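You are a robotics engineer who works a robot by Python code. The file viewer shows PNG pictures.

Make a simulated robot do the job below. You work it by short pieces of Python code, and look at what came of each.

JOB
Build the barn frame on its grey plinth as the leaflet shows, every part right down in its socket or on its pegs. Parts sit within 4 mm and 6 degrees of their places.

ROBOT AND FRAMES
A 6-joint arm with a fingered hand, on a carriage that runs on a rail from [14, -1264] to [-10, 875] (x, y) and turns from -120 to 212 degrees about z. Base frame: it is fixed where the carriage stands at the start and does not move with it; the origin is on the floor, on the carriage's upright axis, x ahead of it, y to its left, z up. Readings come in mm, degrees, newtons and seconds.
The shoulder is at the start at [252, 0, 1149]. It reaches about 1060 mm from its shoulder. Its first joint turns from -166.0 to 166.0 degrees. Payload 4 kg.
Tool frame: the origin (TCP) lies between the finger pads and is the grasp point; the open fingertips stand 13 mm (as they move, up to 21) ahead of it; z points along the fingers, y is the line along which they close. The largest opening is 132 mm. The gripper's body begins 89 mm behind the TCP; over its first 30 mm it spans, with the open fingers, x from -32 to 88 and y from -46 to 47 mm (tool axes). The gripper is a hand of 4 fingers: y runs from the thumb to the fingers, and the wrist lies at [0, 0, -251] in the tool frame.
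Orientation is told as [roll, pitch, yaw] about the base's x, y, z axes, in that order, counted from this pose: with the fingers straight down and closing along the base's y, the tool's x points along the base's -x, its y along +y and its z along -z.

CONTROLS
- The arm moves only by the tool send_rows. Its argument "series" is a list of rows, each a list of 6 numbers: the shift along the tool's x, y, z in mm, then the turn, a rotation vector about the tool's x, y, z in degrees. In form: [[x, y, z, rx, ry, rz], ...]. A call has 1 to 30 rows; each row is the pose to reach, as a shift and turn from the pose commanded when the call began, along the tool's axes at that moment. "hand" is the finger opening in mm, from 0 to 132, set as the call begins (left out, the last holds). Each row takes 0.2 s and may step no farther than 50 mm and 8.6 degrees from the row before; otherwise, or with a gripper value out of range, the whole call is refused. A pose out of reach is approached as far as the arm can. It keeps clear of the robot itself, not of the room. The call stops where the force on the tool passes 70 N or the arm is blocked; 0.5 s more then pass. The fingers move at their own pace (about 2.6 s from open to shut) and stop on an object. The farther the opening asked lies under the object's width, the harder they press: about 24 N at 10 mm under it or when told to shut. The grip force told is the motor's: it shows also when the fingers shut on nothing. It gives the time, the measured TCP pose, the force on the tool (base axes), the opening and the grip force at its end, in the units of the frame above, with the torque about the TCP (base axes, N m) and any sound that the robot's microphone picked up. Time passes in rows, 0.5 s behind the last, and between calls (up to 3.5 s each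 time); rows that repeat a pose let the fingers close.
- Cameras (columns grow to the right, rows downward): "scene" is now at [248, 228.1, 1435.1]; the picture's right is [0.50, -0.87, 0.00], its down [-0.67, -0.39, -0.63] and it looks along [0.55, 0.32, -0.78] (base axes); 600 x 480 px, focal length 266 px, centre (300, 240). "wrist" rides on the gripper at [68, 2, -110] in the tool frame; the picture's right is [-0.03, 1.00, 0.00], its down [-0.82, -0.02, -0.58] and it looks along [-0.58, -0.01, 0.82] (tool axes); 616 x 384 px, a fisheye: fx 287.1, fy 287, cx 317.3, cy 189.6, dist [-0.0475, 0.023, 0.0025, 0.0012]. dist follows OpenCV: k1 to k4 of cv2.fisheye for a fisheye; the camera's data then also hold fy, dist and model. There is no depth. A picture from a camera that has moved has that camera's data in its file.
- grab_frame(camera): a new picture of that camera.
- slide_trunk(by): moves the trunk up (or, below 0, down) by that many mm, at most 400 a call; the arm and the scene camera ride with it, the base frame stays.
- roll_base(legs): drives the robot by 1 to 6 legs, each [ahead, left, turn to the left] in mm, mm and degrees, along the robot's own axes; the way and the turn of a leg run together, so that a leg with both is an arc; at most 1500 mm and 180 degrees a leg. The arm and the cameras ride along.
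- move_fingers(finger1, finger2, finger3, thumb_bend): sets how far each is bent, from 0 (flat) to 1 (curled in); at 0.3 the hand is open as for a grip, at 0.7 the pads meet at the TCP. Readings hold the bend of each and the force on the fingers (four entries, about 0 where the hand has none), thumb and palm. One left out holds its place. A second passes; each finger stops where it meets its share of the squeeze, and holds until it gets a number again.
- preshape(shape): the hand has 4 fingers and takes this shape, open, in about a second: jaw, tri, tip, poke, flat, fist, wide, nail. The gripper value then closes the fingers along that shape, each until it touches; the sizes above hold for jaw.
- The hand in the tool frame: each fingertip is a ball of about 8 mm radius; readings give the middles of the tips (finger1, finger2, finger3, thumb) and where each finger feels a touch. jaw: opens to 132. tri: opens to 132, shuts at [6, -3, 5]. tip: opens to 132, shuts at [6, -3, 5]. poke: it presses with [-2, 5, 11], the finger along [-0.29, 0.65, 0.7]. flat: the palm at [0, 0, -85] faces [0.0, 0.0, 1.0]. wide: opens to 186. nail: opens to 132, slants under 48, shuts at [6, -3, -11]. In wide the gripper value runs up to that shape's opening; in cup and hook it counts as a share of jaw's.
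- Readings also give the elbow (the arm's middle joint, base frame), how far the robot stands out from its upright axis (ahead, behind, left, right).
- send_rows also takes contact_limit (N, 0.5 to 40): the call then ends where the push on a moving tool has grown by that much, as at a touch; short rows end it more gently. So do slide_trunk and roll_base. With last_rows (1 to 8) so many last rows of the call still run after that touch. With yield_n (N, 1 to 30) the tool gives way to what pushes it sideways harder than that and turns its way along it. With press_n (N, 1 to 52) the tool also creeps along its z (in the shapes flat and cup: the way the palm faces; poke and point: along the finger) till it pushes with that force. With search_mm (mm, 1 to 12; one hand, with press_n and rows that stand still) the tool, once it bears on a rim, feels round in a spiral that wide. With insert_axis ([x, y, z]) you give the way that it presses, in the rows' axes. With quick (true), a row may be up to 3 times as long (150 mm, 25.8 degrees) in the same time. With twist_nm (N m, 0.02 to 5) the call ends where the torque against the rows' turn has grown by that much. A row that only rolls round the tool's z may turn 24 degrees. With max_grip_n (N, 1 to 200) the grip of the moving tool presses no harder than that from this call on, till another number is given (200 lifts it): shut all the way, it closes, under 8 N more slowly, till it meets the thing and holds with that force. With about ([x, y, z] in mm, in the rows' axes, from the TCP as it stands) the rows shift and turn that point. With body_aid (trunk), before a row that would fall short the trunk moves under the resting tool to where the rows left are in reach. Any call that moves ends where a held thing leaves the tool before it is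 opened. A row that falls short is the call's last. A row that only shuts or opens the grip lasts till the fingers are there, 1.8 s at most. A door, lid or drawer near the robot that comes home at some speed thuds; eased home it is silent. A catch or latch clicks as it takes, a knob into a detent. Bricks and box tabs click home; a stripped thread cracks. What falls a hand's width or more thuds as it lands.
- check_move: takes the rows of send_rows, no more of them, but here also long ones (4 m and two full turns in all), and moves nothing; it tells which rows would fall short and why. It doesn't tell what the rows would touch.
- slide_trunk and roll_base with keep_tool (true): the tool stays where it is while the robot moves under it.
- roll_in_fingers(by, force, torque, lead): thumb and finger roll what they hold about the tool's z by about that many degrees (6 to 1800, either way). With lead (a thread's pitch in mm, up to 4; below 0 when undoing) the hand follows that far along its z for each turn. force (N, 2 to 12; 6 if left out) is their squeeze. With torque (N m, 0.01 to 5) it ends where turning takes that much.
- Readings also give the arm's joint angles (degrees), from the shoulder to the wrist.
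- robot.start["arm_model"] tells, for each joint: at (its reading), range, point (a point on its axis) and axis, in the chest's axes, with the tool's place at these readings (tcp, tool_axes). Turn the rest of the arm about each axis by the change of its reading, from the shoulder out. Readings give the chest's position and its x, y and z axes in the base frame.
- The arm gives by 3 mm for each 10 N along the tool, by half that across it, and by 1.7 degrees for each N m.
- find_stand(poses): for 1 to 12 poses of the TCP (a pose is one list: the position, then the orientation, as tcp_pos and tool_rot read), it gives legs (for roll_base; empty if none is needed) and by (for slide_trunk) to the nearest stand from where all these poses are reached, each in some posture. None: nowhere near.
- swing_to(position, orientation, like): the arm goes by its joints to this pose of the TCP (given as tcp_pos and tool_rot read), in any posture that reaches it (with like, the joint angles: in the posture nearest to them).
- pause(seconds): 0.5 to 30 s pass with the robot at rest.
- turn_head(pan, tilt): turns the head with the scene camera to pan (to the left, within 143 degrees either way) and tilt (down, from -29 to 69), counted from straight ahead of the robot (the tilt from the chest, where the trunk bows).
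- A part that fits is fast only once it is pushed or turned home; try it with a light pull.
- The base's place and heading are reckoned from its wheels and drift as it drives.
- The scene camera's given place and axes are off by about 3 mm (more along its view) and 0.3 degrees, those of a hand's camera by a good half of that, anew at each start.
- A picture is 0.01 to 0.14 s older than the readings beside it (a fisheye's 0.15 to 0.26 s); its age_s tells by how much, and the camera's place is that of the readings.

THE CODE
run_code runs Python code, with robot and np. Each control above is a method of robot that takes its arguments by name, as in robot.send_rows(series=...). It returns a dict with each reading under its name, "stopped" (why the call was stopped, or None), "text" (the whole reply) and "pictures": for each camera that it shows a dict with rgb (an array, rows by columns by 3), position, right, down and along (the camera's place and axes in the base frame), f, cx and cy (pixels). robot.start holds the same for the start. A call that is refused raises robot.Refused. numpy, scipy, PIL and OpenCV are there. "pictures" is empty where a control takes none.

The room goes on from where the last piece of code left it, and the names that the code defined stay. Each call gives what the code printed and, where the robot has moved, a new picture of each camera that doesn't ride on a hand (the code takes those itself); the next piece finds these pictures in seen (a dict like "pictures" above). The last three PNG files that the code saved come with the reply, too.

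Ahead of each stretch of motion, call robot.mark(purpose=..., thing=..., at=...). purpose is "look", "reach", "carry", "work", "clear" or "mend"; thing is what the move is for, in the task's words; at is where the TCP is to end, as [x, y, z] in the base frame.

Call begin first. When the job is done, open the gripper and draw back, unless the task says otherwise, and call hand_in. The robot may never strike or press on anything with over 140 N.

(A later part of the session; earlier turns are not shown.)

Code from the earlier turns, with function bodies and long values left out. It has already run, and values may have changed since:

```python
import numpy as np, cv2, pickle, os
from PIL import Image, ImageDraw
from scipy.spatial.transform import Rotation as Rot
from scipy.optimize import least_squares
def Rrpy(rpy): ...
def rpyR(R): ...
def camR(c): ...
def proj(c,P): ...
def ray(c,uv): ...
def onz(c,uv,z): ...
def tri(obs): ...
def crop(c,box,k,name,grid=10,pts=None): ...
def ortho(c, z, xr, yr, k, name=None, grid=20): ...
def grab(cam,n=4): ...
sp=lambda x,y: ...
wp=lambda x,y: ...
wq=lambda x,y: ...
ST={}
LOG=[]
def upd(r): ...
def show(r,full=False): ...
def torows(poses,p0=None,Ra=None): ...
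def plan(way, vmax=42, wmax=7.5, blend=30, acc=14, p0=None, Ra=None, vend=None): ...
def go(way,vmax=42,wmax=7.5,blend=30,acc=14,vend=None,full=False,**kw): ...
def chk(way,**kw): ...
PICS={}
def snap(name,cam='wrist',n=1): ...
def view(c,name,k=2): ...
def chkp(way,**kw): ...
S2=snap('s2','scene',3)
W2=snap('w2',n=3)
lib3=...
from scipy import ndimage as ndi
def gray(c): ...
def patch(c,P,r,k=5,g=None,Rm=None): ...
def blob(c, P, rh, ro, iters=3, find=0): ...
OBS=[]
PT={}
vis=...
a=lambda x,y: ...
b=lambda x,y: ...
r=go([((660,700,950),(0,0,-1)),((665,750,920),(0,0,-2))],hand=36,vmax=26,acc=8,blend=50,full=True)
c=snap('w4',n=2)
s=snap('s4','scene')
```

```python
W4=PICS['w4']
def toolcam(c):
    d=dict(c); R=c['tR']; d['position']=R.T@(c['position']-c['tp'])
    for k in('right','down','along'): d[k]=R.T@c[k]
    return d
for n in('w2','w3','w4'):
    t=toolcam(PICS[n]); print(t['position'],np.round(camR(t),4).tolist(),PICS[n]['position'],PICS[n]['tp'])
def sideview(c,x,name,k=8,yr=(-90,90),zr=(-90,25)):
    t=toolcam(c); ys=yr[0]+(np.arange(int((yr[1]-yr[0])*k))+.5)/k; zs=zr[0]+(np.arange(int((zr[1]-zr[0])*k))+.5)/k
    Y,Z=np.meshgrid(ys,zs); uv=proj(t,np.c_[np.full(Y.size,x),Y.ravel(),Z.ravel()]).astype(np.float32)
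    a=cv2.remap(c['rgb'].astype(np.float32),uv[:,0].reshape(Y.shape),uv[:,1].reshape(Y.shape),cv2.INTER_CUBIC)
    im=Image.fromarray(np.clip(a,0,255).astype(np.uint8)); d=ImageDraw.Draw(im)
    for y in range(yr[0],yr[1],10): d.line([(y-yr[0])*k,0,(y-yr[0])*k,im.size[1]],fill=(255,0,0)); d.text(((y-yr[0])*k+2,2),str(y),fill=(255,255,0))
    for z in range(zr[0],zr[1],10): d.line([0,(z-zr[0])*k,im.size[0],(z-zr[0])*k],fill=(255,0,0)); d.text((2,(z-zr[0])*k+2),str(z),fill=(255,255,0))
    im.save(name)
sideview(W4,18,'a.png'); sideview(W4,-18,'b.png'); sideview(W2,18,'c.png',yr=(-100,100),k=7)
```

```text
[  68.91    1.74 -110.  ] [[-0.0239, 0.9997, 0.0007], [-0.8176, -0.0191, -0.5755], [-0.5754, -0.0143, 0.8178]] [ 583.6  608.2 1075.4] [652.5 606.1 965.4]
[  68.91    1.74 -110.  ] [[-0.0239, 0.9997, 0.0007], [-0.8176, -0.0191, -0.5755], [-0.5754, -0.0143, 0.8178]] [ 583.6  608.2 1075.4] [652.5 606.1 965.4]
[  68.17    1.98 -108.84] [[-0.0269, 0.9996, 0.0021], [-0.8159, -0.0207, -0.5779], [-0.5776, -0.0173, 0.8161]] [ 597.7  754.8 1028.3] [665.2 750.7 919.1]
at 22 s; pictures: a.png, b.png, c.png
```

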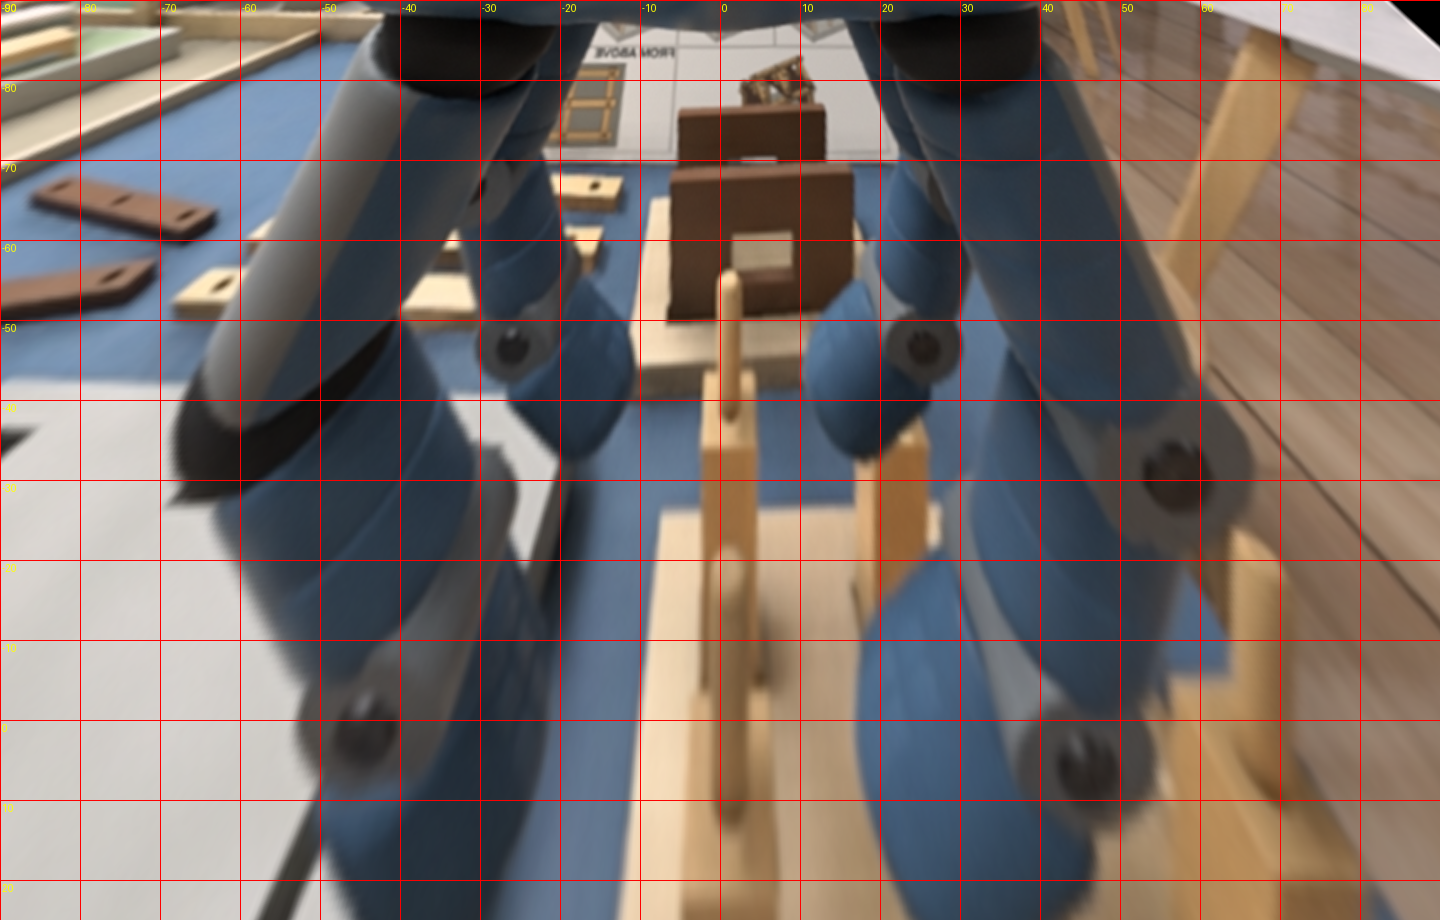

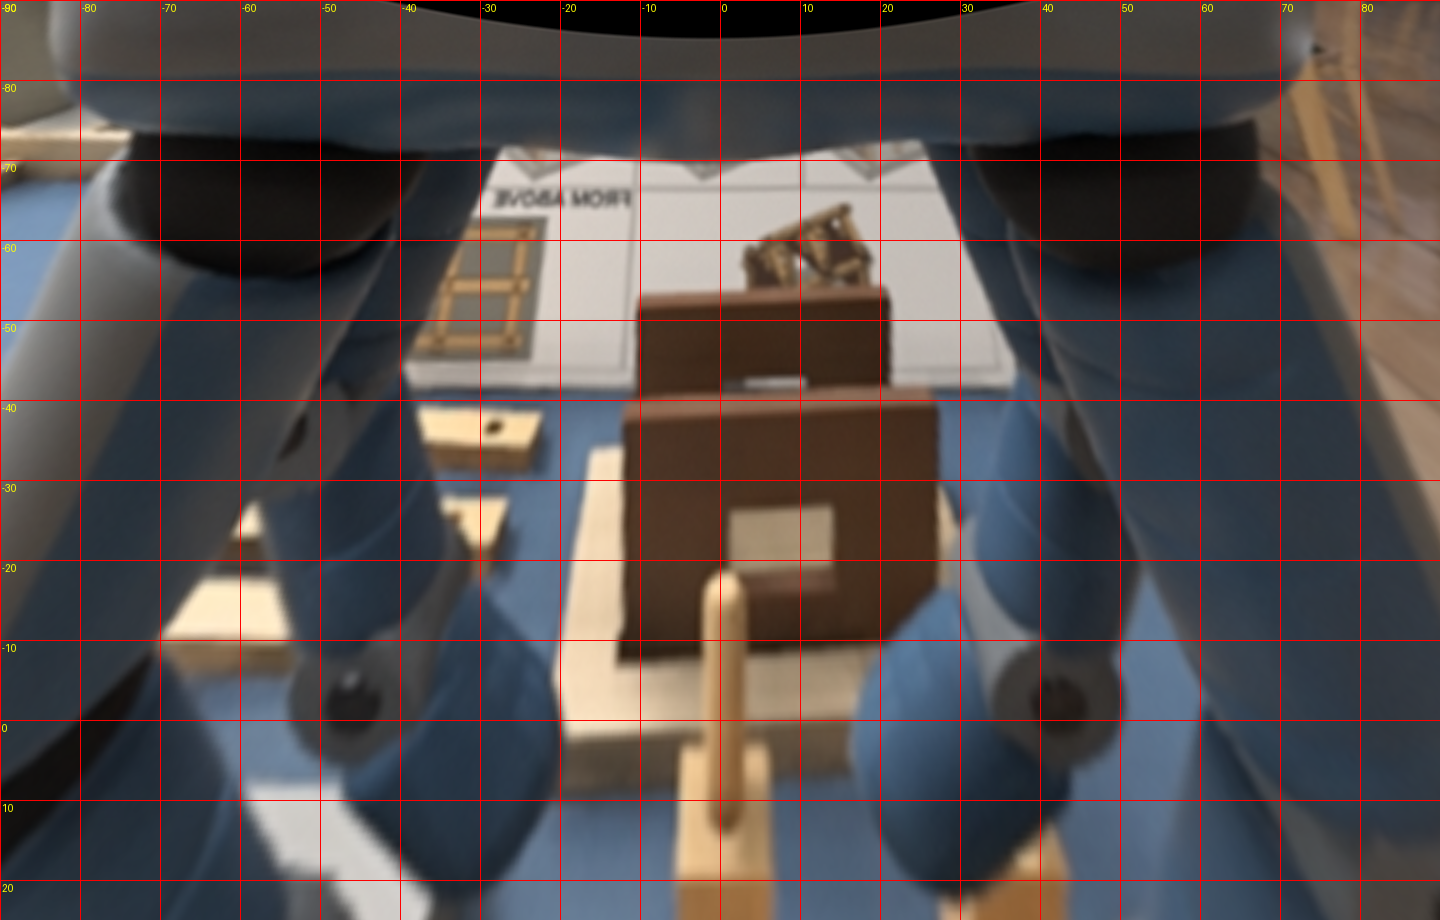

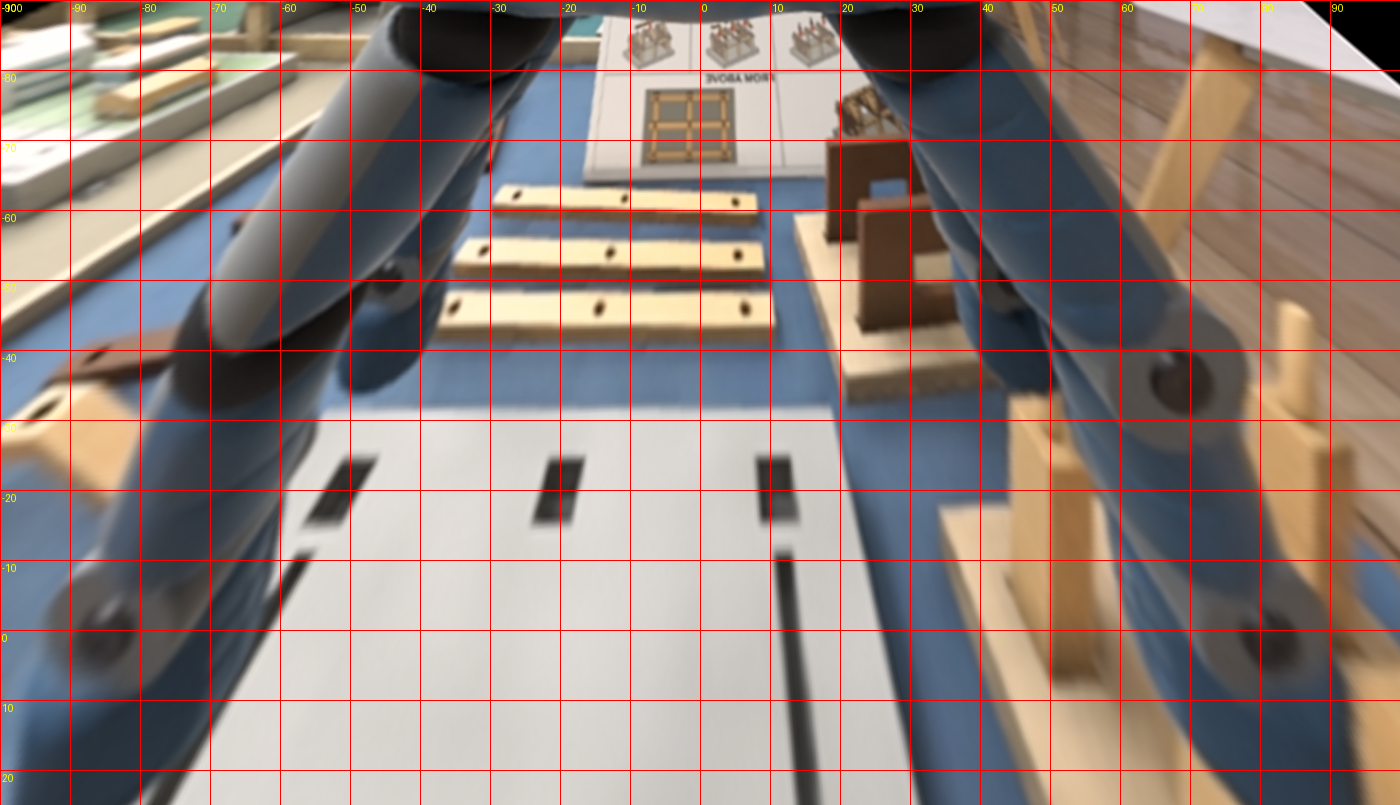

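```python
crop(W4,(280,10,500,245),6,'a.png')
S4=snap('s4','scene',3)
crop(S4,(220,180,380,350),8,'b.png')
```

```text
at 22 s; pictures: a.png, b.png
```

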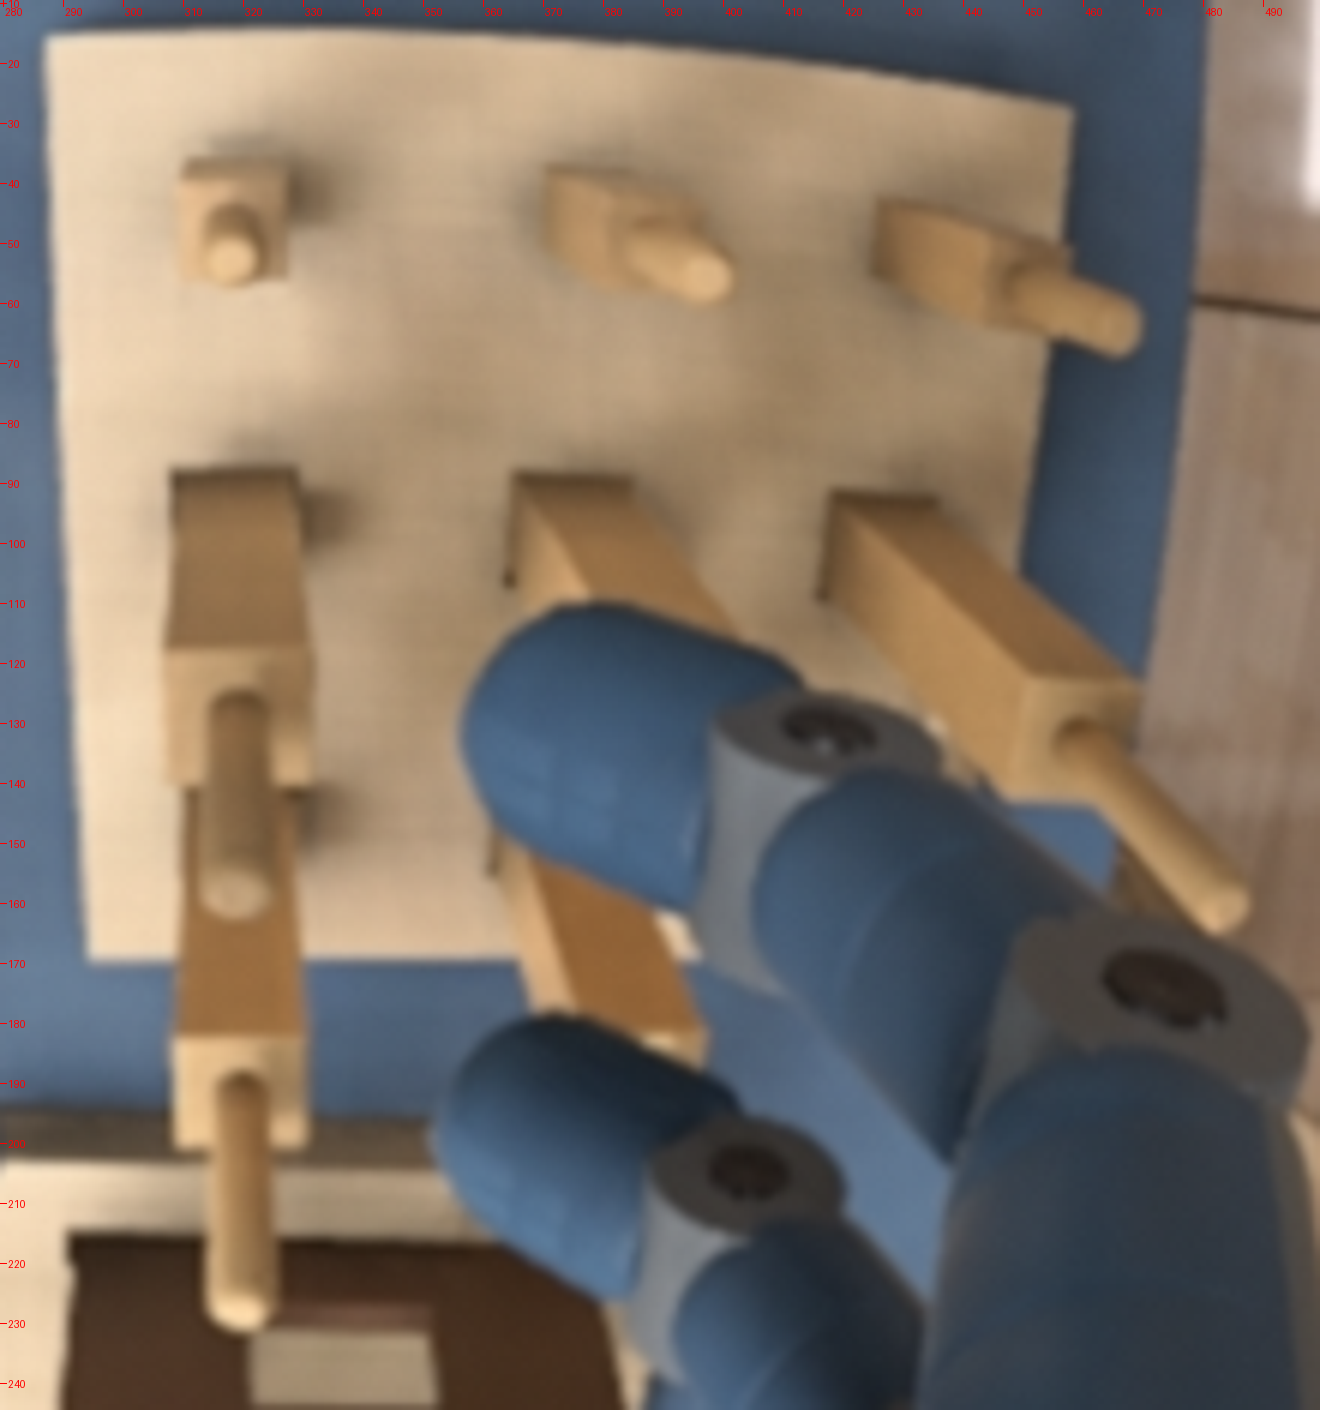

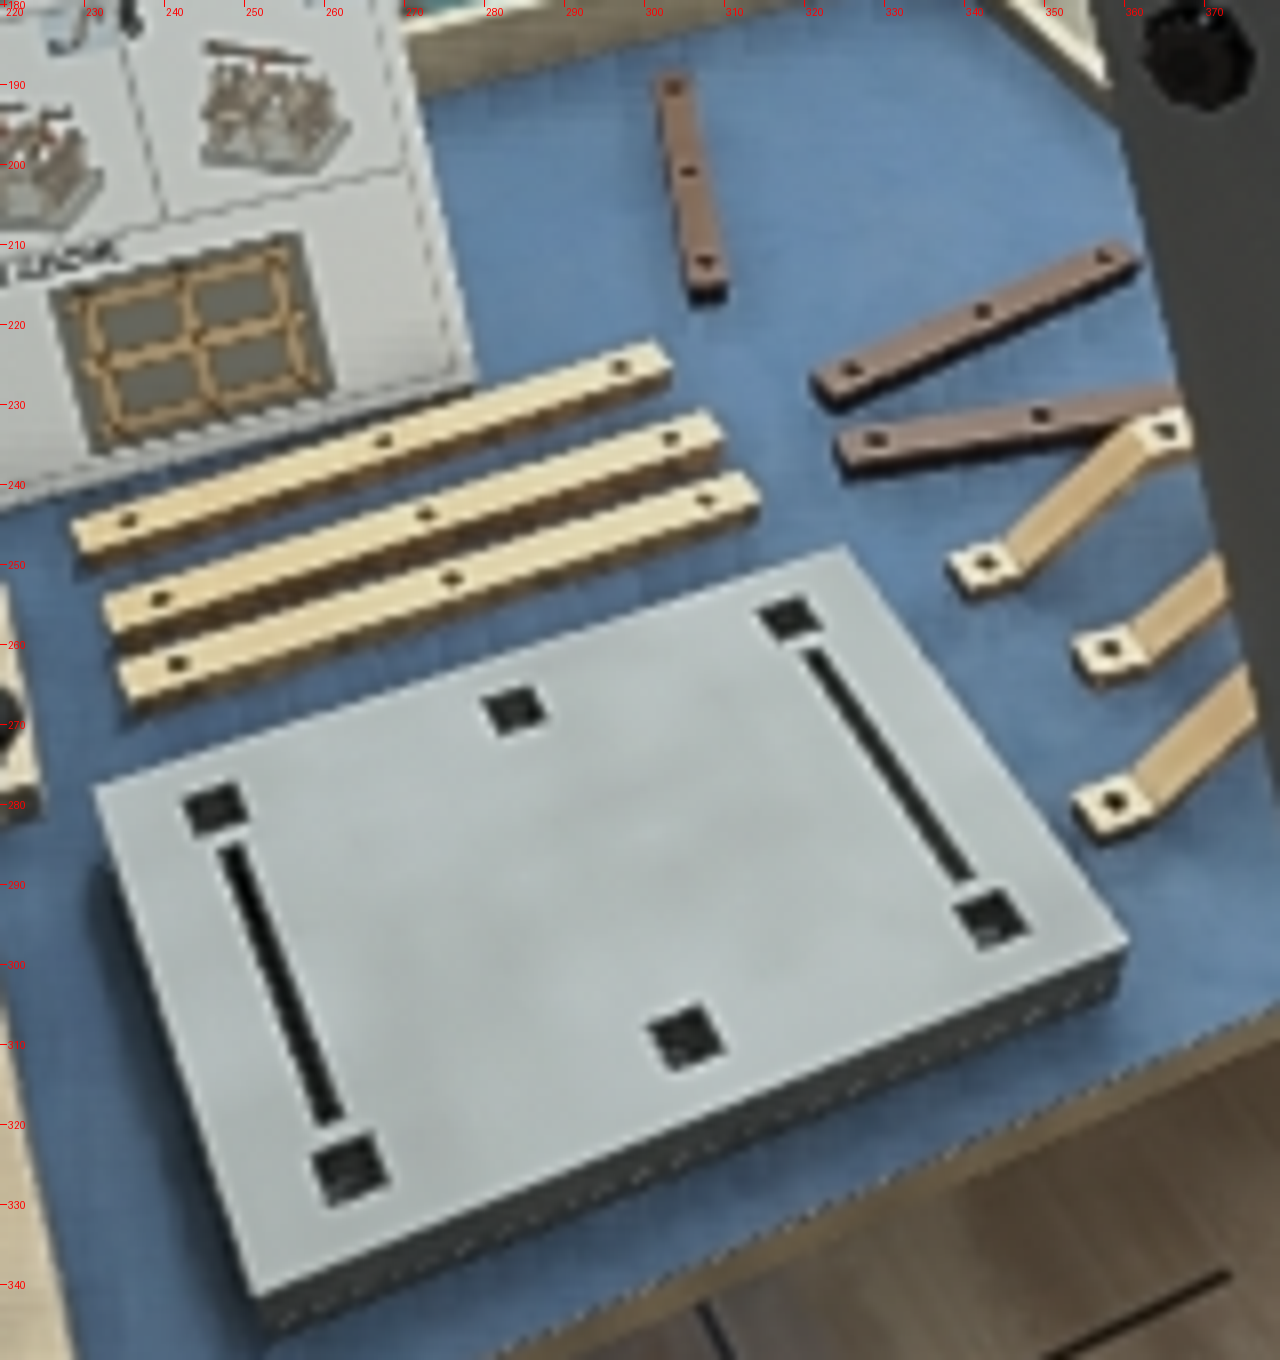

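```python
lib4=r'''
ERR={'w':np.zeros(6),'s':np.zeros(6)}
def fix(c,e=None,e2=None):
    if e is None: e=ERR['w' if c.get('model')=='fisheye' else 's']
    if e2 is not None: e=e+e2
    M=camR(c); d=dict(c); d['position']=c['position']+M.T@e[:3]
    M2=Rot.from_rotvec(e[3:],degrees=True).as_matrix().T@M
    d['right'],d['down'],d['along']=M2; return d
def BA(obs,pts,extra=None,sp=.25,sr=.04,verbose=True):
    pn=sorted({o[0] for o in obs}); kn=sorted({o[1] for o in obs})
    x0=np.r_[ERR['w'],ERR['s'],np.zeros(6*len(pn)),np.concatenate([pts[k] for k in kn])]
    by={p:[o for o in obs if o[0]==p] for p in pn}
    def res(x):
        out=[x[:3]/1.7,x[3:6]/.17,x[6:9]/np.array([3,3,5]),x[9:12]/.3]
        P=x[12+6*len(pn):].reshape(-1,3); D=dict(zip(kn,P))
        for i,p in enumerate(pn):
            c=PICS[p]; w=c.get('model')=='fisheye'; e2=x[12+6*i:18+6*i]
            out.append(e2/np.array([sp]*3+[sr]*3)/(1 if w else 2))
            cc=fix(c,x[:6] if w else x[6:12],e2)
            out.append(((proj(cc,[D[o[1]] for o in by[p]])-np.array([o[2] for o in by[p]]))/np.array([o[3] for o in by[p]])[:,None]).ravel())
        out.append(((P-np.array([pts[k] for k in kn]))/30).ravel())
        if extra: out.append(extra(x[:6],D))
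        return np.concatenate(out)
    s=least_squares(res,x0,loss='soft_l1',f_scale=2.); x=s.x
    D=dict(zip(kn,x[12+6*len(pn):].reshape(-1,3)))
    if verbose:
        C=np.sqrt(np.diag(np.linalg.inv(s.jac.T@s.jac)))
        print('cost',s.cost,'n',len(s.fun)-len(x)); print('w',x[:6],'+-',C[:6]); print('s',x[6:12],'+-',C[6:12])
        for i,p in enumerate(pn):
            c=PICS[p]; w=c.get('model')=='fisheye'; cc=fix(c,x[:6] if w else x[6:12],x[12+6*i:18+6*i])
            e=np.linalg.norm(proj(cc,[D[o[1]] for o in by[p]])-np.array([o[2] for o in by[p]]),axis=1)
            print(p,x[12+6*i:18+6*i],'rms %.2f'%np.sqrt((e**2).mean()),[(o[1],round(v,1)) for o,v in zip(by[p],e) if v>3*o[3]])
    return x[:6],x[6:12],D
'''
open('lib4.py','w').write(lib4); exec(lib4)
OBS=[]
for k in PT: PT[k][2]=772 if k.startswith('sock') else 754
for k in PT:
    if k.startswith('beam'): PT[k][0]+=2
vis={'w2':[k for k in PT],'w4':['sock00','sock01','sock02','sock10'],'s4':[k for k in PT]}
for pn,ks in vis.items():
    for k in ks:
        b=blob(PICS[pn],PT[k],9,15,find=8) if k.startswith('sock') else blob(PICS[pn],PT[k],3.5,7.5,find=7)
        OBS.append((pn,k,b[0],.15 if k.startswith('sock') else .2))
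a2=lambda x,y:(395+x/7-.5,20+y/7-.5); bs=lambda x,y:(125+x/9-.5,230+y/9-.5); a4=lambda x,y:(280+x/6-.5,10+y/6-.5)
man={'k0t':((553,355),(734,893),(233,261)),'k1t':((848,422),(474,983),(707,277)),'k2t':((1088,488),(197,1075),(1117,330)),'p00t':(None,(646,568),(236,893)),'p10t':(None,(621,392),(240,1311)),
 'p01t':((945,913),(386,650),None),'p02t':((1180,945),(108,733),(1223,908)),'p12t':((1048,1243),(118,535),None),'p11t':(None,(374,460),None),
 'rc0':((203,70),(943,1110),(45,37)),'rc1':((78,963),(833,577),(88,962)),'rc2':((967,262),(188,1387),(1075,108)),
 'p02c':((1003,762),None,(1027,678)),'p10c':((370,1020),None,(173,1038)),'p10d':((343,1120),None,(173,1147)),'p02d':((975,857),None,(1001,801))}
for k,(p,q,r_) in man.items():
    o=[]
    if p:o.append(('w2',k,np.array(a2(*p)),.4))
    if q:o.append(('s4',k,np.array(bs(*q)),.4))
    if r_:o.append(('w4',k,np.array(a4(*r_)),.4))
    if len(o)>1: OBS+=o; PT[k]=tri([(PICS[x[0]],x[2]) for x in o])[0]
T4=toolcam(W4); uvmid=proj(T4,[-18,-1.85,-2])[0]
def extra(e,D):
    t=fix(T4,e); d=ray(t,uvmid)[0]; y=(t['position']+d*(-10-t['position'][0])/d[0])[1]
    zs=np.array([D[k][2] for k in D if k.startswith('sock')]); zb=np.array([D[k][2] for k in D if k.startswith('beam')])
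    return np.r_[(y+.1)/.5,(zs-zs.mean())/.05,(zb-zb.mean())/.05,(D['rc0'][2]-D['rc1'][2])/.1,(D['rc0'][2]-D['rc2'][2])/.1]
ew,es,D=BA(OBS,PT,extra)
for k,v in D.items(): print(k,v)
```

```text
cost 57.10327036094084 n 160
w [ 1.52 -0.09 -0.24 -0.05 -0.14 -0.03] +- [0.53 1.46 1.55 0.13 0.1  0.11]
s [-0.98 -0.25 -2.99 -0.27  0.23  0.02] +- [1.66 1.77 2.07 0.15 0.15 0.14]
s4 [-0.03 -0.01 -0.03 -0.02  0.02  0.  ] rms 0.77 [('beam20', np.float64(3.8))]
w2 [-0.01  0.02  0.2  -0.02 -0.02  0.03] rms 0.11 []
w4 [ 0.   -0.02 -0.21  0.01  0.01 -0.03] rms 0.10 []
beam00 [843.61 418.28 748.16]
beam01 [843.75 524.86 748.16]
beam02 [844.16 631.43 748.16]
beam10 [881.92 415.58 748.16]
beam11 [880.72 521.98 748.16]
beam12 [879.39 628.43 748.16]
beam20 [930.47 415.73 748.16]
beam21 [928.34 522.25 748.16]
beam22 [925.31 628.94 748.16]
k0t [623.55 754.53 829.97]
k1t [625.99 809.67 829.34]
k2t [628.57 864.91 829.55]
p00t [678.18 751.77 881.5 ]
p01t [681.21 807.05 879.85]
p02c [674.5  853.43 837.01]
p02d [691.04 851.19 839.23]
p02t [684.09 862.58 879.76]
p10c [725.55 740.64 835.08]
p10d [742.8  739.33 836.41]
p10t [733.58 749.17 880.95]
p12t [739.53 860.38 879.21]
rc0 [594.01 727.5  754.53]
rc1 [760.75 719.56 754.53]
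rc2 [601.82 894.75 754.53]
sock00 [615.77 427.59 766.84]
sock01 [616.78 534.32 766.83]
sock02 [617.7  640.69 766.84]
sock10 [757.54 426.24 766.84]
sock11 [758.45 532.88 766.84]
sock12 [759.42 639.2  766.84]
at 22 s; pictures: none, as the robot has not moved
```

```python
OBS=[o for o in OBS if not(o[0]=='s4' and o[1]=='beam20')]
od={(o[0],o[1]):o[2] for o in OBS}
for k in PT:
    if ('w2',k) in od and ('w4',k) in od: print(k,tri([(fix(PICS[n],ew),od[n,k]) for n in('w2','w4')]), tri([(PICS[n],od[n,k]) for n in('w2','w4')])[0])
for n,e in(('W0',ew),('S0',es),('s1',es),('s4',es),('w2',ew),('w4',ew)):
    c=fix(PICS[n],e)
    ks=[k for k in ('sock00','sock01','sock02','sock10','sock11','sock12') if not(n=='S0' and k=='sock02') and not (n=='w4' and k in('sock11','sock12'))]
    print(n,[blob(c,D[k],9,15,find=12)[1][:2].round(1).tolist() for k in ks])
```

```text
sock00 (array([615.78, 427.12, 766.2 ]), [0.01901498531626009, 0.017715852488413713]) [615.97 426.04 765.16]
sock01 (array([616.81, 534.07, 766.12]), [0.10263851887847171, 0.10176763334903015]) [616.88 533.2  765.5 ]
sock02 (array([617.65, 640.77, 766.82]), [0.24400788750376207, 0.27171789889574205]) [617.6  639.97 766.66]
sock10 (array([757.34, 426.45, 767.04]), [0.05229744240964926, 0.04911786070275225]) [757.65 425.54 765.94]
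k0t (array([623.49, 754.6 , 830.15]), [0.19451982784459626, 0.2690609375947384]) [623.33 753.55 830.49]
k1t (array([625.89, 809.53, 829.8 ]), [0.21094711017907544, 0.3066702445083094]) [625.64 808.29 830.45]
k2t (array([628.27, 864.03, 830.84]), [0.38633717450975996, 0.5693620097813783]) [627.92 862.47 831.82]
p02t (array([683.23, 861.25, 881.24]), [0.20270774669667788, 0.31597386097504854]) [682.68 859.56 882.09]
rc0 (array([593.94, 727.62, 754.19]), [0.3258994999155669, 0.399717710846045]) [593.8  726.76 754.45]
rc1 (array([760.44, 719.6 , 755.09]), [0.12329796489845911, 0.14541090799838474]) [760.12 718.91 755.2 ]
rc2 (array([601.72, 893.91, 755.96]), [0.20992090820846648, 0.2812566952787652]) [601.38 892.52 757.09]
p02c (array([674.2 , 852.93, 837.79]), [0.053584714588044015, 0.07839686525223617]) [673.72 851.47 838.66]
p10c (array([725.27, 740.63, 835.47]), [0.001996190820497473, 0.0025810610829766945]) [725.   739.7  835.64]
p10d (array([742.44, 739.31, 836.81]), [0.14871665964480774, 0.18967059413325302]) [742.15 738.4  836.94]
p02d (array([690.56, 850.61, 840.09]), [0.1813121727306233, 0.26306847983579057]) [690.05 849.19 840.9 ]
W0 [[620.6, 424.9], [621.4, 531.4], [622.2, 637.9], [761.6, 423.0], [763.0, 529.5], [764.0, 636.0]]
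S0 [[617.7, 431.3], [619.8, 537.0], [759.6, 429.8], [760.5, 536.2], [761.6, 642.0]]
s1 [[617.0, 422.6], [618.1, 529.8], [618.8, 636.8], [759.7, 421.3], [760.6, 528.4], [761.3, 635.4]]
s4 [[616.1, 427.7], [617.0, 534.3], [617.9, 640.7], [758.2, 426.4], [759.0, 533.0], [759.7, 639.4]]
w2 [[615.7, 427.5], [616.6, 534.3], [617.4, 640.8], [757.5, 426.3], [758.3, 533.0], [759.2, 639.3]]
w4 [[615.8, 427.9], [616.9, 534.7], [617.9, 640.7], [757.4, 426.2]]
at 22 s; pictures: none, as the robot has not moved
```

```python
ew,es,D=BA(OBS,PT,extra,verbose=False); ERR['w']=ew; ERR['s']=es; PT.update(D)
lib5=r'''
def Rz(a): return Rot.from_euler('z',a,degrees=True).as_matrix()
def Rv(v): return Rot.from_rotvec(v,degrees=True).as_matrix()
def boxsegs(C,R,lo,hi,eye,skip=()):
    # visible edges of the box C+R@[lo..hi]; each (A,B,name)
    e=R.T@(np.array(eye)-C); out=[]; b=[lo,hi]
    for ax in range(3):
        i,j=[k for k in range(3) if k!=ax]
        for si in(0,1):
            for sj in(0,1):
                vi=(e[i]>hi[i]) if si else (e[i]<lo[i]); vj=(e[j]>hi[j]) if sj else (e[j]<lo[j])
                nm='xyz'[i]+'-+'[si]+'xyz'[j]+'-+'[sj]
                if (vi or vj) and not any(s in nm for s in skip):
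                    A=np.zeros(3);A[i]=b[si][i];A[j]=b[sj][j];B=A.copy();A[ax]=lo[ax];B[ax]=hi[ax]
                    out.append((C+R@A,C+R@B,nm))
    return out
def cylsegs(A,B,r,eye,nm='cyl'):
    n=np.cross(B-A,np.array(eye)-A); n/=np.linalg.norm(n)
    return [(A+r*n,B+r*n,nm+'a'),(A-r*n,B-r*n,nm+'b')]
def circsegs(C,R,r,n=12,nm='c'):
    a=np.arange(n+1)*2*np.pi/n; P=C+np.c_[np.cos(a),np.sin(a),0*a]*r/np.cos(np.pi/n)**.67@R.T
    return [(P[i],P[i+1],nm+str(i)) for i in range(n)]
def rectsegs(C,R,hx,hy,nm='r'):
    P=C+np.array([[-hx,-hy,0],[hx,-hy,0],[hx,hy,0],[-hx,hy,0],[-hx,-hy,0]])@R.T
    return [(P[i],P[i+1],nm+str(i)) for i in range(4)]
def fingermask(c,pad=1.5):
    # True where a finger may hide the scene
    t=toolcam(c); m=np.zeros(c['rgb'].shape[:2],np.uint8)
    for tip in c['tips']:
        x,y,z=tip; s=np.sign(y) if abs(y)>1 else 1; ay=abs(y)
        J=np.array([[x,y,z],[x,s*np.interp(ay,[8,24,74],[27,40.5,72]),np.interp(ay,[8,24,74],[-11,-13,-17])],[x,s*np.interp(ay,[8,24,74],[43,49.5,59]),np.interp(ay,[8,24,74],[-40,-43,-48])],[x,s*30,-88]])
        for a,b,r in zip(J[:-1],J[1:],(9,9.5,11)):
            for u in np.linspace(0,1,14):
                P=a+(b-a)*u; d=P-t['position']; L=np.linalg.norm(d); e1=np.cross(d,[0,1,.1]);e1/=np.linalg.norm(e1);e2=np.cross(d/L,e1)
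                an=np.linspace(0,2*np.pi,16,endpoint=False)
                cv2.fillConvexPoly(m,np.round(proj(t,P+(r+pad-(1 if a is J[0] else 0))*(np.outer(np.cos(an),e1)+np.outer(np.sin(an),e2)))).astype(np.int32),1)
    m[336:]=1; return m>0
def efit(model,cams,x0,sig,ranges=(4,2.5,2),step=1.5,thr=4,end=1.8,out=None,k=6,masks=None,verbose=True,pad=12):
    x0=np.array(x0,float); x=x0.copy(); sig=np.array(sig,float)
    ims=[np.sqrt(np.clip(c['rgb'],0,255).astype(np.float32)*255)*.5+c['rgb'].astype(np.float32)*.5 for c in cams]
    ims=[c['rgb'].astype(np.float32) for c in cams]
    if masks is None: masks=[fingermask(c) if c.get('model')=='fisheye' and c.get('tips') else np.zeros(c['rgb'].shape[:2],bool) for c in cams]
    for rg in ranges:
        data=[]
        for ci,c in enumerate(cams):
            nm=[];ts=[];UV=[];N=[];Wt=[]
            for A,B,name in model(x,c):
                L=np.linalg.norm(np.diff(proj(c,np.linspace(A,B,6)),axis=0),axis=1).sum()
                if L<2*end+1: t=np.array([.5]) if name[0]=='c' else np.array([])
                else: t=np.linspace(end/L,1-end/L,max(1,int((L-2*end)/step)+1))
                if not len(t): continue
                P=A+np.outer(t,B-A); uv=proj(c,P); d=proj(c,P+(B-A)*1e-3)-uv; d/=np.linalg.norm(d,axis=1)[:,None]; n=np.c_[-d[:,1],d[:,0]]
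                s=np.arange(-rg-.5,rg+.51,.125)
                pr=sum(cv2.remap(ims[ci],(uv[:,0:1]+n[:,0:1]*s+d[:,0:1]*o).astype(np.float32),(uv[:,1:2]+n[:,1:2]*s+d[:,1:2]*o).astype(np.float32),cv2.INTER_CUBIC) for o in(-.7,0,.7))/3
                g=np.linalg.norm(ndi.gaussian_filter1d(pr,4,axis=1,order=1,mode='nearest'),axis=2)*8/1.73
                for q in range(len(t)):
                    u,v=np.round(uv[q]).astype(int)
                    if not(2<=u<ims[ci].shape[1]-2 and 2<=v<ims[ci].shape[0]-2) or masks[ci][v,u]: continue
                    gg=g[q]; pk=[i for i in range(4,len(s)-4) if gg[i]>=gg[i-1] and gg[i]>gg[i+1] and gg[i]>thr]
                    if not pk: continue
                    i=max(pk,key=lambda i:gg[i]**.5*np.exp(-.5*(s[i]/rg*1.3)**2))
                    ds=.5*(gg[i-1]-gg[i+1])/(gg[i-1]-2*gg[i]+gg[i+1])*.125
                    nm.append(name);ts.append(t[q]);UV.append(uv[q]+n[q]*(s[i]+ds));N.append(n[q]);Wt.append(min(1,gg[i]/20)**.5)
            data.append((nm,np.array(ts),np.array(UV),np.array(N),np.array(Wt)))
        keep=[{s[2]:s for s in model(x,c)} for c in cams]
        def res(x,raw=False):
            o=[]
            for c,(nm,ts,UV,N,Wt),kp in zip(cams,data,keep):
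                if not nm: o.append(np.zeros(0)); continue
                sg=dict(kp); sg.update({s[2]:s for s in model(x,c)}); A=np.array([sg[n][0] for n in nm]);B=np.array([sg[n][1] for n in nm])
                e=((proj(c,A+(B-A)*ts[:,None])-UV)*N).sum(1); o.append(e if raw else e*Wt/.35)
            return o if raw else np.concatenate(o+[(x-x0)/sig])
        so=least_squares(res,x,loss='cauchy',f_scale=1.5,x_scale=sig); x=so.x
    e=res(x,True); ea=np.concatenate(e); sd=np.sqrt(np.diag(np.linalg.pinv(so.jac.T@so.jac)))
    if verbose: print('fit',x,'+-',sd,'n',len(ea),'med %.2f inl %.2f'%(np.median(abs(ea)),np.mean(abs(ea)<.7)))
    if out:
        tiles=[]
        for c,dd,ee in zip(cams,data,e):
            sg=model(x,c); uv=np.concatenate([proj(c,np.linspace(s[0],s[1],8)) for s in sg]); H,Wd=c['rgb'].shape[:2]
            box=(int(max(0,uv[:,0].min()-pad)),int(max(0,uv[:,1].min()-pad)),int(min(Wd,uv[:,0].max()+pad)),int(min(H,uv[:,1].max()+pad)))
            kk=max(1,min(k,int(1300/len(cams)/(box[2]-box[0])),int(900/(box[3]-box[1]))))
            im=crop(c,box,kk,out,grid=0); d=ImageDraw.Draw(im); f=lambda u:((u-np.array(box[:2])+.5)*kk)
            for s in sg: d.line([tuple(p) for p in f(proj(c,np.linspace(s[0],s[1],8)))],fill=(0,255,0))
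            for p,v in zip(dd[2],ee): X,Y=f(p); d.ellipse([X-1,Y-1,X+1,Y+1],fill=(255,0,0) if abs(v)<.7 else (255,0,255))
            tiles.append(im)
        im=Image.new('RGB',(sum(t.size[0] for t in tiles),max(t.size[1] for t in tiles))); X=0
        for t in tiles: im.paste(t,(X,0)); X+=t.size[0]
        im.save(out)
    return x
'''
open('lib5.py','w').write(lib5); exec(lib5)
F2=fix(W2);F4=fix(W4)
def plinth(x,c):
    C=np.array(x[:3]);R=Rz(x[3]);o=[]
    for i in(-1,1):
        for j in(-1,0,1): o+=rectsegs(C+R@[i*x[4],j*x[5],0],R,x[6]/2,x[6]/2,'s%d%d'%(i,j))
        o+=rectsegs(C+R@[0,i*x[5],0],R,x[7]/2,x[8]/2,'l%d'%i)
    return o+rectsegs(C,R,x[9]/2,x[10]/2,'o')
XP=efit(plinth,[F2,F4],[687.6,533.5,766.8,-.55,70.85,106.5,18.3,109,8.2,192,284],[2,2,2,1,2,2,2,2,2,3,3],out='a.png')
def rackposts(x,c):
    # x: cx,cy,ztop,yaw,pitch,width,pegdia
    o=[];R=Rz(x[3])
    for nm,(i,j) in c['which'].items():
        C=np.array(x[:3])+R@[i*x[4],j*x[4],0]
        o+=[(a,b,nm+n) for a,b,n in boxsegs(C,R,[-x[5]/2,-x[5]/2,-75],[x[5]/2,x[5]/2,0],c['position'],skip=('z-',))]
        o+=cylsegs(C+[0,0,15],C+[0,0,38],x[6]/2,c['position'],nm+'g')
    return o
F2['which']={'a':(0,1),'b':(0,2),'c':(1,0),'d':(1,2)};F4['which']={'e':(0,0),'b':(0,2),'c':(1,0)}
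XR=efit(rackposts,[F2,F4],[678.2,751.8,837.5,-2.7,55.3,16.5,7],[2,2,3,1,2,2,2],out='b.png')
```

```text
fit [687.48 533.61 766.99  -0.51  70.77 106.54  18.23 109.25   7.98 192.55 284.56] +- [0.03 0.04 0.07 0.01 0.05 0.03 0.06 0.33 0.06 0.07 0.09] n 1449 med 0.14 inl 0.99
fit [678.2  751.82 837.51  -2.61  55.17  18.1    8.  ] +- [0.06 0.04 0.14 0.04 0.04 0.05 0.09] n 705 med 0.27 inl 0.84
at 22 s; pictures: a.png, b.png
```

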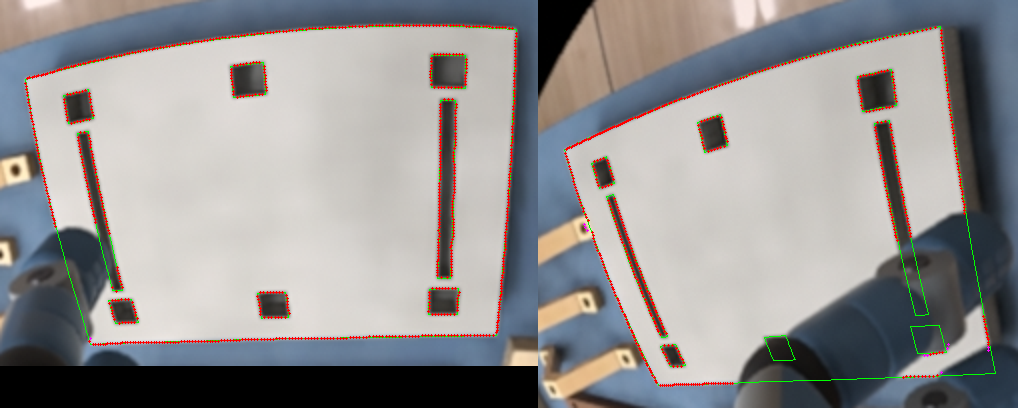

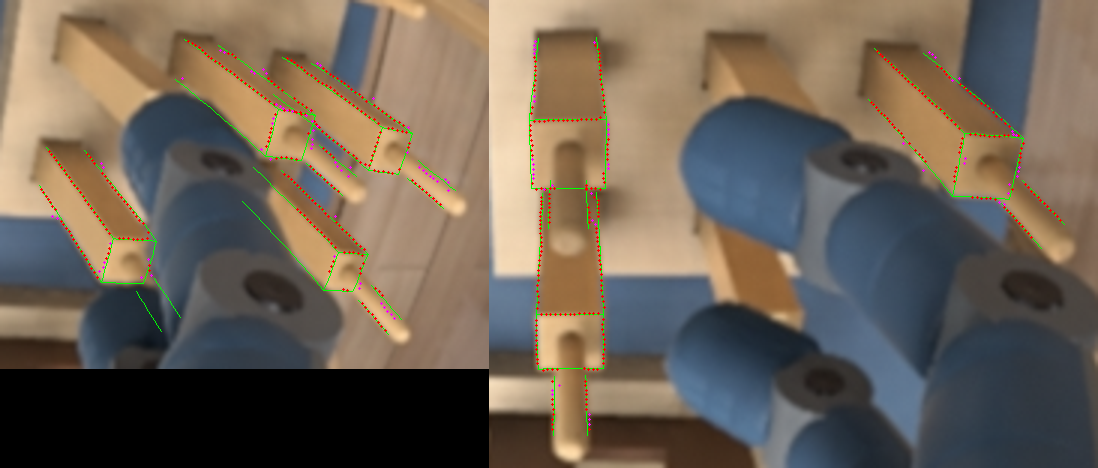

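```python
PIN=np.array([18.,0,5])
def tcp_for(P,rpy,pt=PIN): return np.array(P,float)-Rrpy(rpy)@pt
SOCK={(i,j):XP[:3]+Rz(XP[3])@[(2*i-1)*XP[4],(j-1)*XP[5],0] for i in(0,1) for j in(0,1,2)}
RACK={(i,j):XR[:3]+Rz(XR[3])@[i*XR[4],j*XR[4],0] for i in(-1,0,1) for j in(0,1,2)}
print(SOCK,RACK)
ps=[list(tcp_for([*SOCK[k][:2],z],(0,-22,0)))+[0,-22,0] for k in((0,0),(0,1),(0,2),(1,0)) for z in(830,880)]+[list(tcp_for([*RACK[k][:2],829],(0,-22,-2.6)))+[0,-22,-2.6] for k in((0,0),(0,2),(1,2))]
ps=[[float(v) for v in p] for p in ps]
print(robot.find_stand(poses=ps)['text'])
for p in ps[:6]: chk([(p[:3],p[3:])])
```

```text
{(0, 0): array([615.78, 427.7 , 766.99]), (0, 1): array([616.72, 534.23, 766.99]), (0, 2): array([617.66, 640.77, 766.99]), (1, 0): array([757.3 , 426.45, 766.99]), (1, 1): array([758.25, 532.98, 766.99]), (1, 2): array([759.19, 639.51, 766.99])} {(-1, 0): array([623.09, 754.33, 837.51]), (-1, 1): array([625.6 , 809.45, 837.51]), (-1, 2): array([628.12, 864.56, 837.51]), (0, 0): array([678.2 , 751.82, 837.51]), (0, 1): array([680.71, 806.93, 837.51]), (0, 2): array([683.23, 862.04, 837.51]), (1, 0): array([733.31, 749.3 , 837.51]), (1, 1): array([735.83, 804.41, 837.51]), (1, 2): array([738.34, 859.53, 837.51])}
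legs: []
by: 200.0
would fall short: row 1 (row 1: joint 3 at its end (1 is at the shoulder); short by 144.0 mm and 9.0 degrees; the last pose is in reach with the trunk moved by -150.0 mm; with body_aid the robot looks for a place from which the rows are in reach)
fingertips at the last pose, as now bent (base frame): [[615.0, 451.0, 831.0], [648.0, 451.0, 845.0], [648.0, 403.0, 845.0], [615.0, 401.0, 831.0]]
would fall short: row 1 (row 1: joint 3 at its end (1 is at the shoulder); short by 124.0 mm and 8.0 degrees; the last pose is in reach with the trunk moved by -100.0 mm; with body_aid the robot looks for a place from which the rows are in reach)
fingertips at the last pose, as now bent (base frame): [[614.0, 451.0, 881.0], [648.0, 451.0, 895.0], [648.0, 403.0, 895.0], [614.0, 401.0, 881.0]]
would fall short: row 1 (row 1: joint 3 at its end (1 is at the shoulder); short by 83.0 mm and 8.0 degrees; the last pose is in reach with the trunk moved by 150.0 mm; with body_aid the robot looks for a place from which the rows are in reach)
fingertips at the last pose, as now bent (base frame): [[616.0, 558.0, 831.0], [649.0, 558.0, 845.0], [649.0, 510.0, 845.0], [616.0, 508.0, 831.0]]
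would fall short: row 1 (row 1: joint 3 at its end (1 is at the shoulder); short by 68.0 mm and 7.0 degrees; the last pose is in reach with the trunk moved by -150.0 mm; with body_aid the robot looks for a place from which the rows are in reach)
fingertips at the last pose, as now bent (base frame): [[616.0, 558.0, 881.0], [649.0, 558.0, 895.0], [649.0, 510.0, 895.0], [616.0, 508.0, 881.0]]
would fall short: row 1 (row 1: joint 3 at its end (1 is at the shoulder); short by 32.0 mm and 5.0 degrees; the last pose is in reach with the trunk moved by -150.0 mm; with body_aid the robot looks for a place from which the rows are in reach)
fingertips at the last pose, as now bent (base frame): [[617.0, 664.0, 831.0], [651.0, 664.0, 845.0], [650.0, 616.0, 845.0], [617.0, 614.0, 831.0]]
would fall short: row 1 (row 1: joint 3 at its end (1 is at the shoulder); short by 20.0 mm and 4.0 degrees; the last pose is in reach with the trunk moved by -100.0 mm; with body_aid the robot looks for a place from which the rows are in reach)
fingertips at the last pose, as now bent (base frame): [[617.0, 664.0, 881.0], [650.0, 664.0, 895.0], [650.0, 616.0, 895.0], [617.0, 614.0, 881.0]]
at 22 s; pictures: scene
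```

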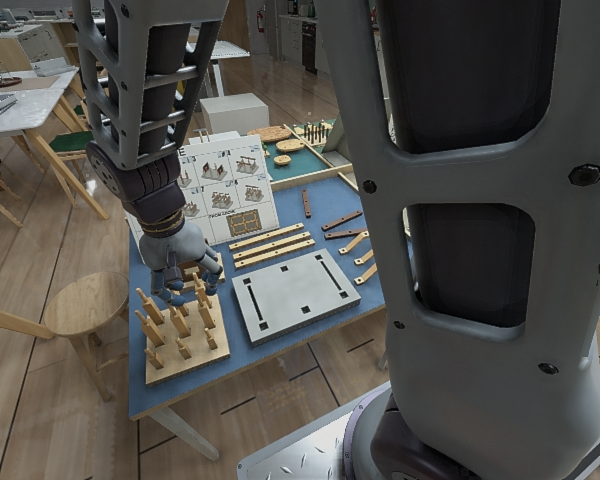

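```python
lib6=r'''
def send(poses,full=False,quiet=False,**kw):
    p0,Ra=ST['p'].copy(),ST['R'].copy()
    r=upd(robot.send_rows(series=torows(poses,p0,Ra),**kw))
    if not quiet: show(r,full)
    ST['pm'],ST['Rm']=ST['p'].copy(),ST['R'].copy()
    p,R=poses[-1]; dp=ST['p']-p; dr=Rot.from_matrix(ST['R']@R.T).as_rotvec(degrees=True)
    ST['short']=np.linalg.norm(dp)>3 or np.linalg.norm(dr)>1.5
    if not r['stopped'] and not ST['short'] and not any(k in kw for k in('press_n','yield_n','search_mm')):
        g=.35 if np.linalg.norm(r['wrist_force'])<2.5 else 0
        ST['p']=p+g*dp; ST['R']=Rv(g*dr)@R
    return r
def go(way,vmax=42,wmax=7.5,blend=30,acc=14,vend=None,full=False,check=True,**kw):
    poses=plan(way,vmax,wmax,blend,acc,vend=vend)
    if check:
        t=robot.check_move(series=torows(poses[:30]))['text']
        if not t.startswith('every row'): raise RuntimeError(t)
    while poses:
        part,poses=poses[:30],poses[30:]
        r=send(part,full,**kw)
        if r['stopped']: break
    return r
def snap(name,cam='wrist',n=1):
    c=grab(cam,n); c['tp']=ST.get('pm',ST['p']).copy(); c['tR']=ST.get('Rm',ST['R']).copy(); c['cp']=ST['p'].copy(); c['cR']=ST['R'].copy(); c['tips']=ST['r'].get('fingertips'); c['ja']=ST['r'].get('joint angles'); PICS[name]=c
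    pickle.dump(c,open('pic_%s.pkl'%name,'wb')); return c
def upd(r):
    if 'tcp_pos' in r:
        ST['r']=r; ST['p']=np.array(r['tcp_pos'],float); ST['R']=Rrpy(r['tool_rot']); ST['pm'],ST['Rm']=ST['p'].copy(),ST['R'].copy(); LOG.append({k:v for k,v in r.items() if k!='pictures'})
    return r
'''
open('lib6.py','w').write(lib6); exec(lib6)
O=(0,-22,-2.6); P=RACK[0,0].copy(); P[2]=829
robot.mark(purpose='reach',thing='first post',at=tcp_for(P,O).tolist())
r=go([(tcp_for(P+[0,0,62],O),O),(tcp_for(P+[0,0,30],O),O)],hand=30,vmax=25,acc=10,blend=15,full=True)
c=snap('w5',n=2); view(c,'a.png'); s=snap('s5','scene'); crop(s,(130,220,260,400),6,'b.png')
```

```text
t 24.0 stop: None | p [692.3, 749.6, 872.5] rot [0.3, -22.4, -2.6] | F [-0.2, 0.7, -0.1] T [-0.03, -0.01, 0.03] | gap 29.8 grip 0.1
   ff [0.1, 0.0, 0.1, 0.1, 0.1, 0.1] tips [[18.5, 23.2, 4.5], [-17.9, 21.1, 4.6], [-17.9, -23.0, 4.7], [18.1, -23.3, 5.3]] bend [0.61, 0.61, 0.61, 0.61]
    joints allow a turn about the tool's z of: [170.0, -170.0]
at 24 s; pictures: scene, a.png, b.png
```

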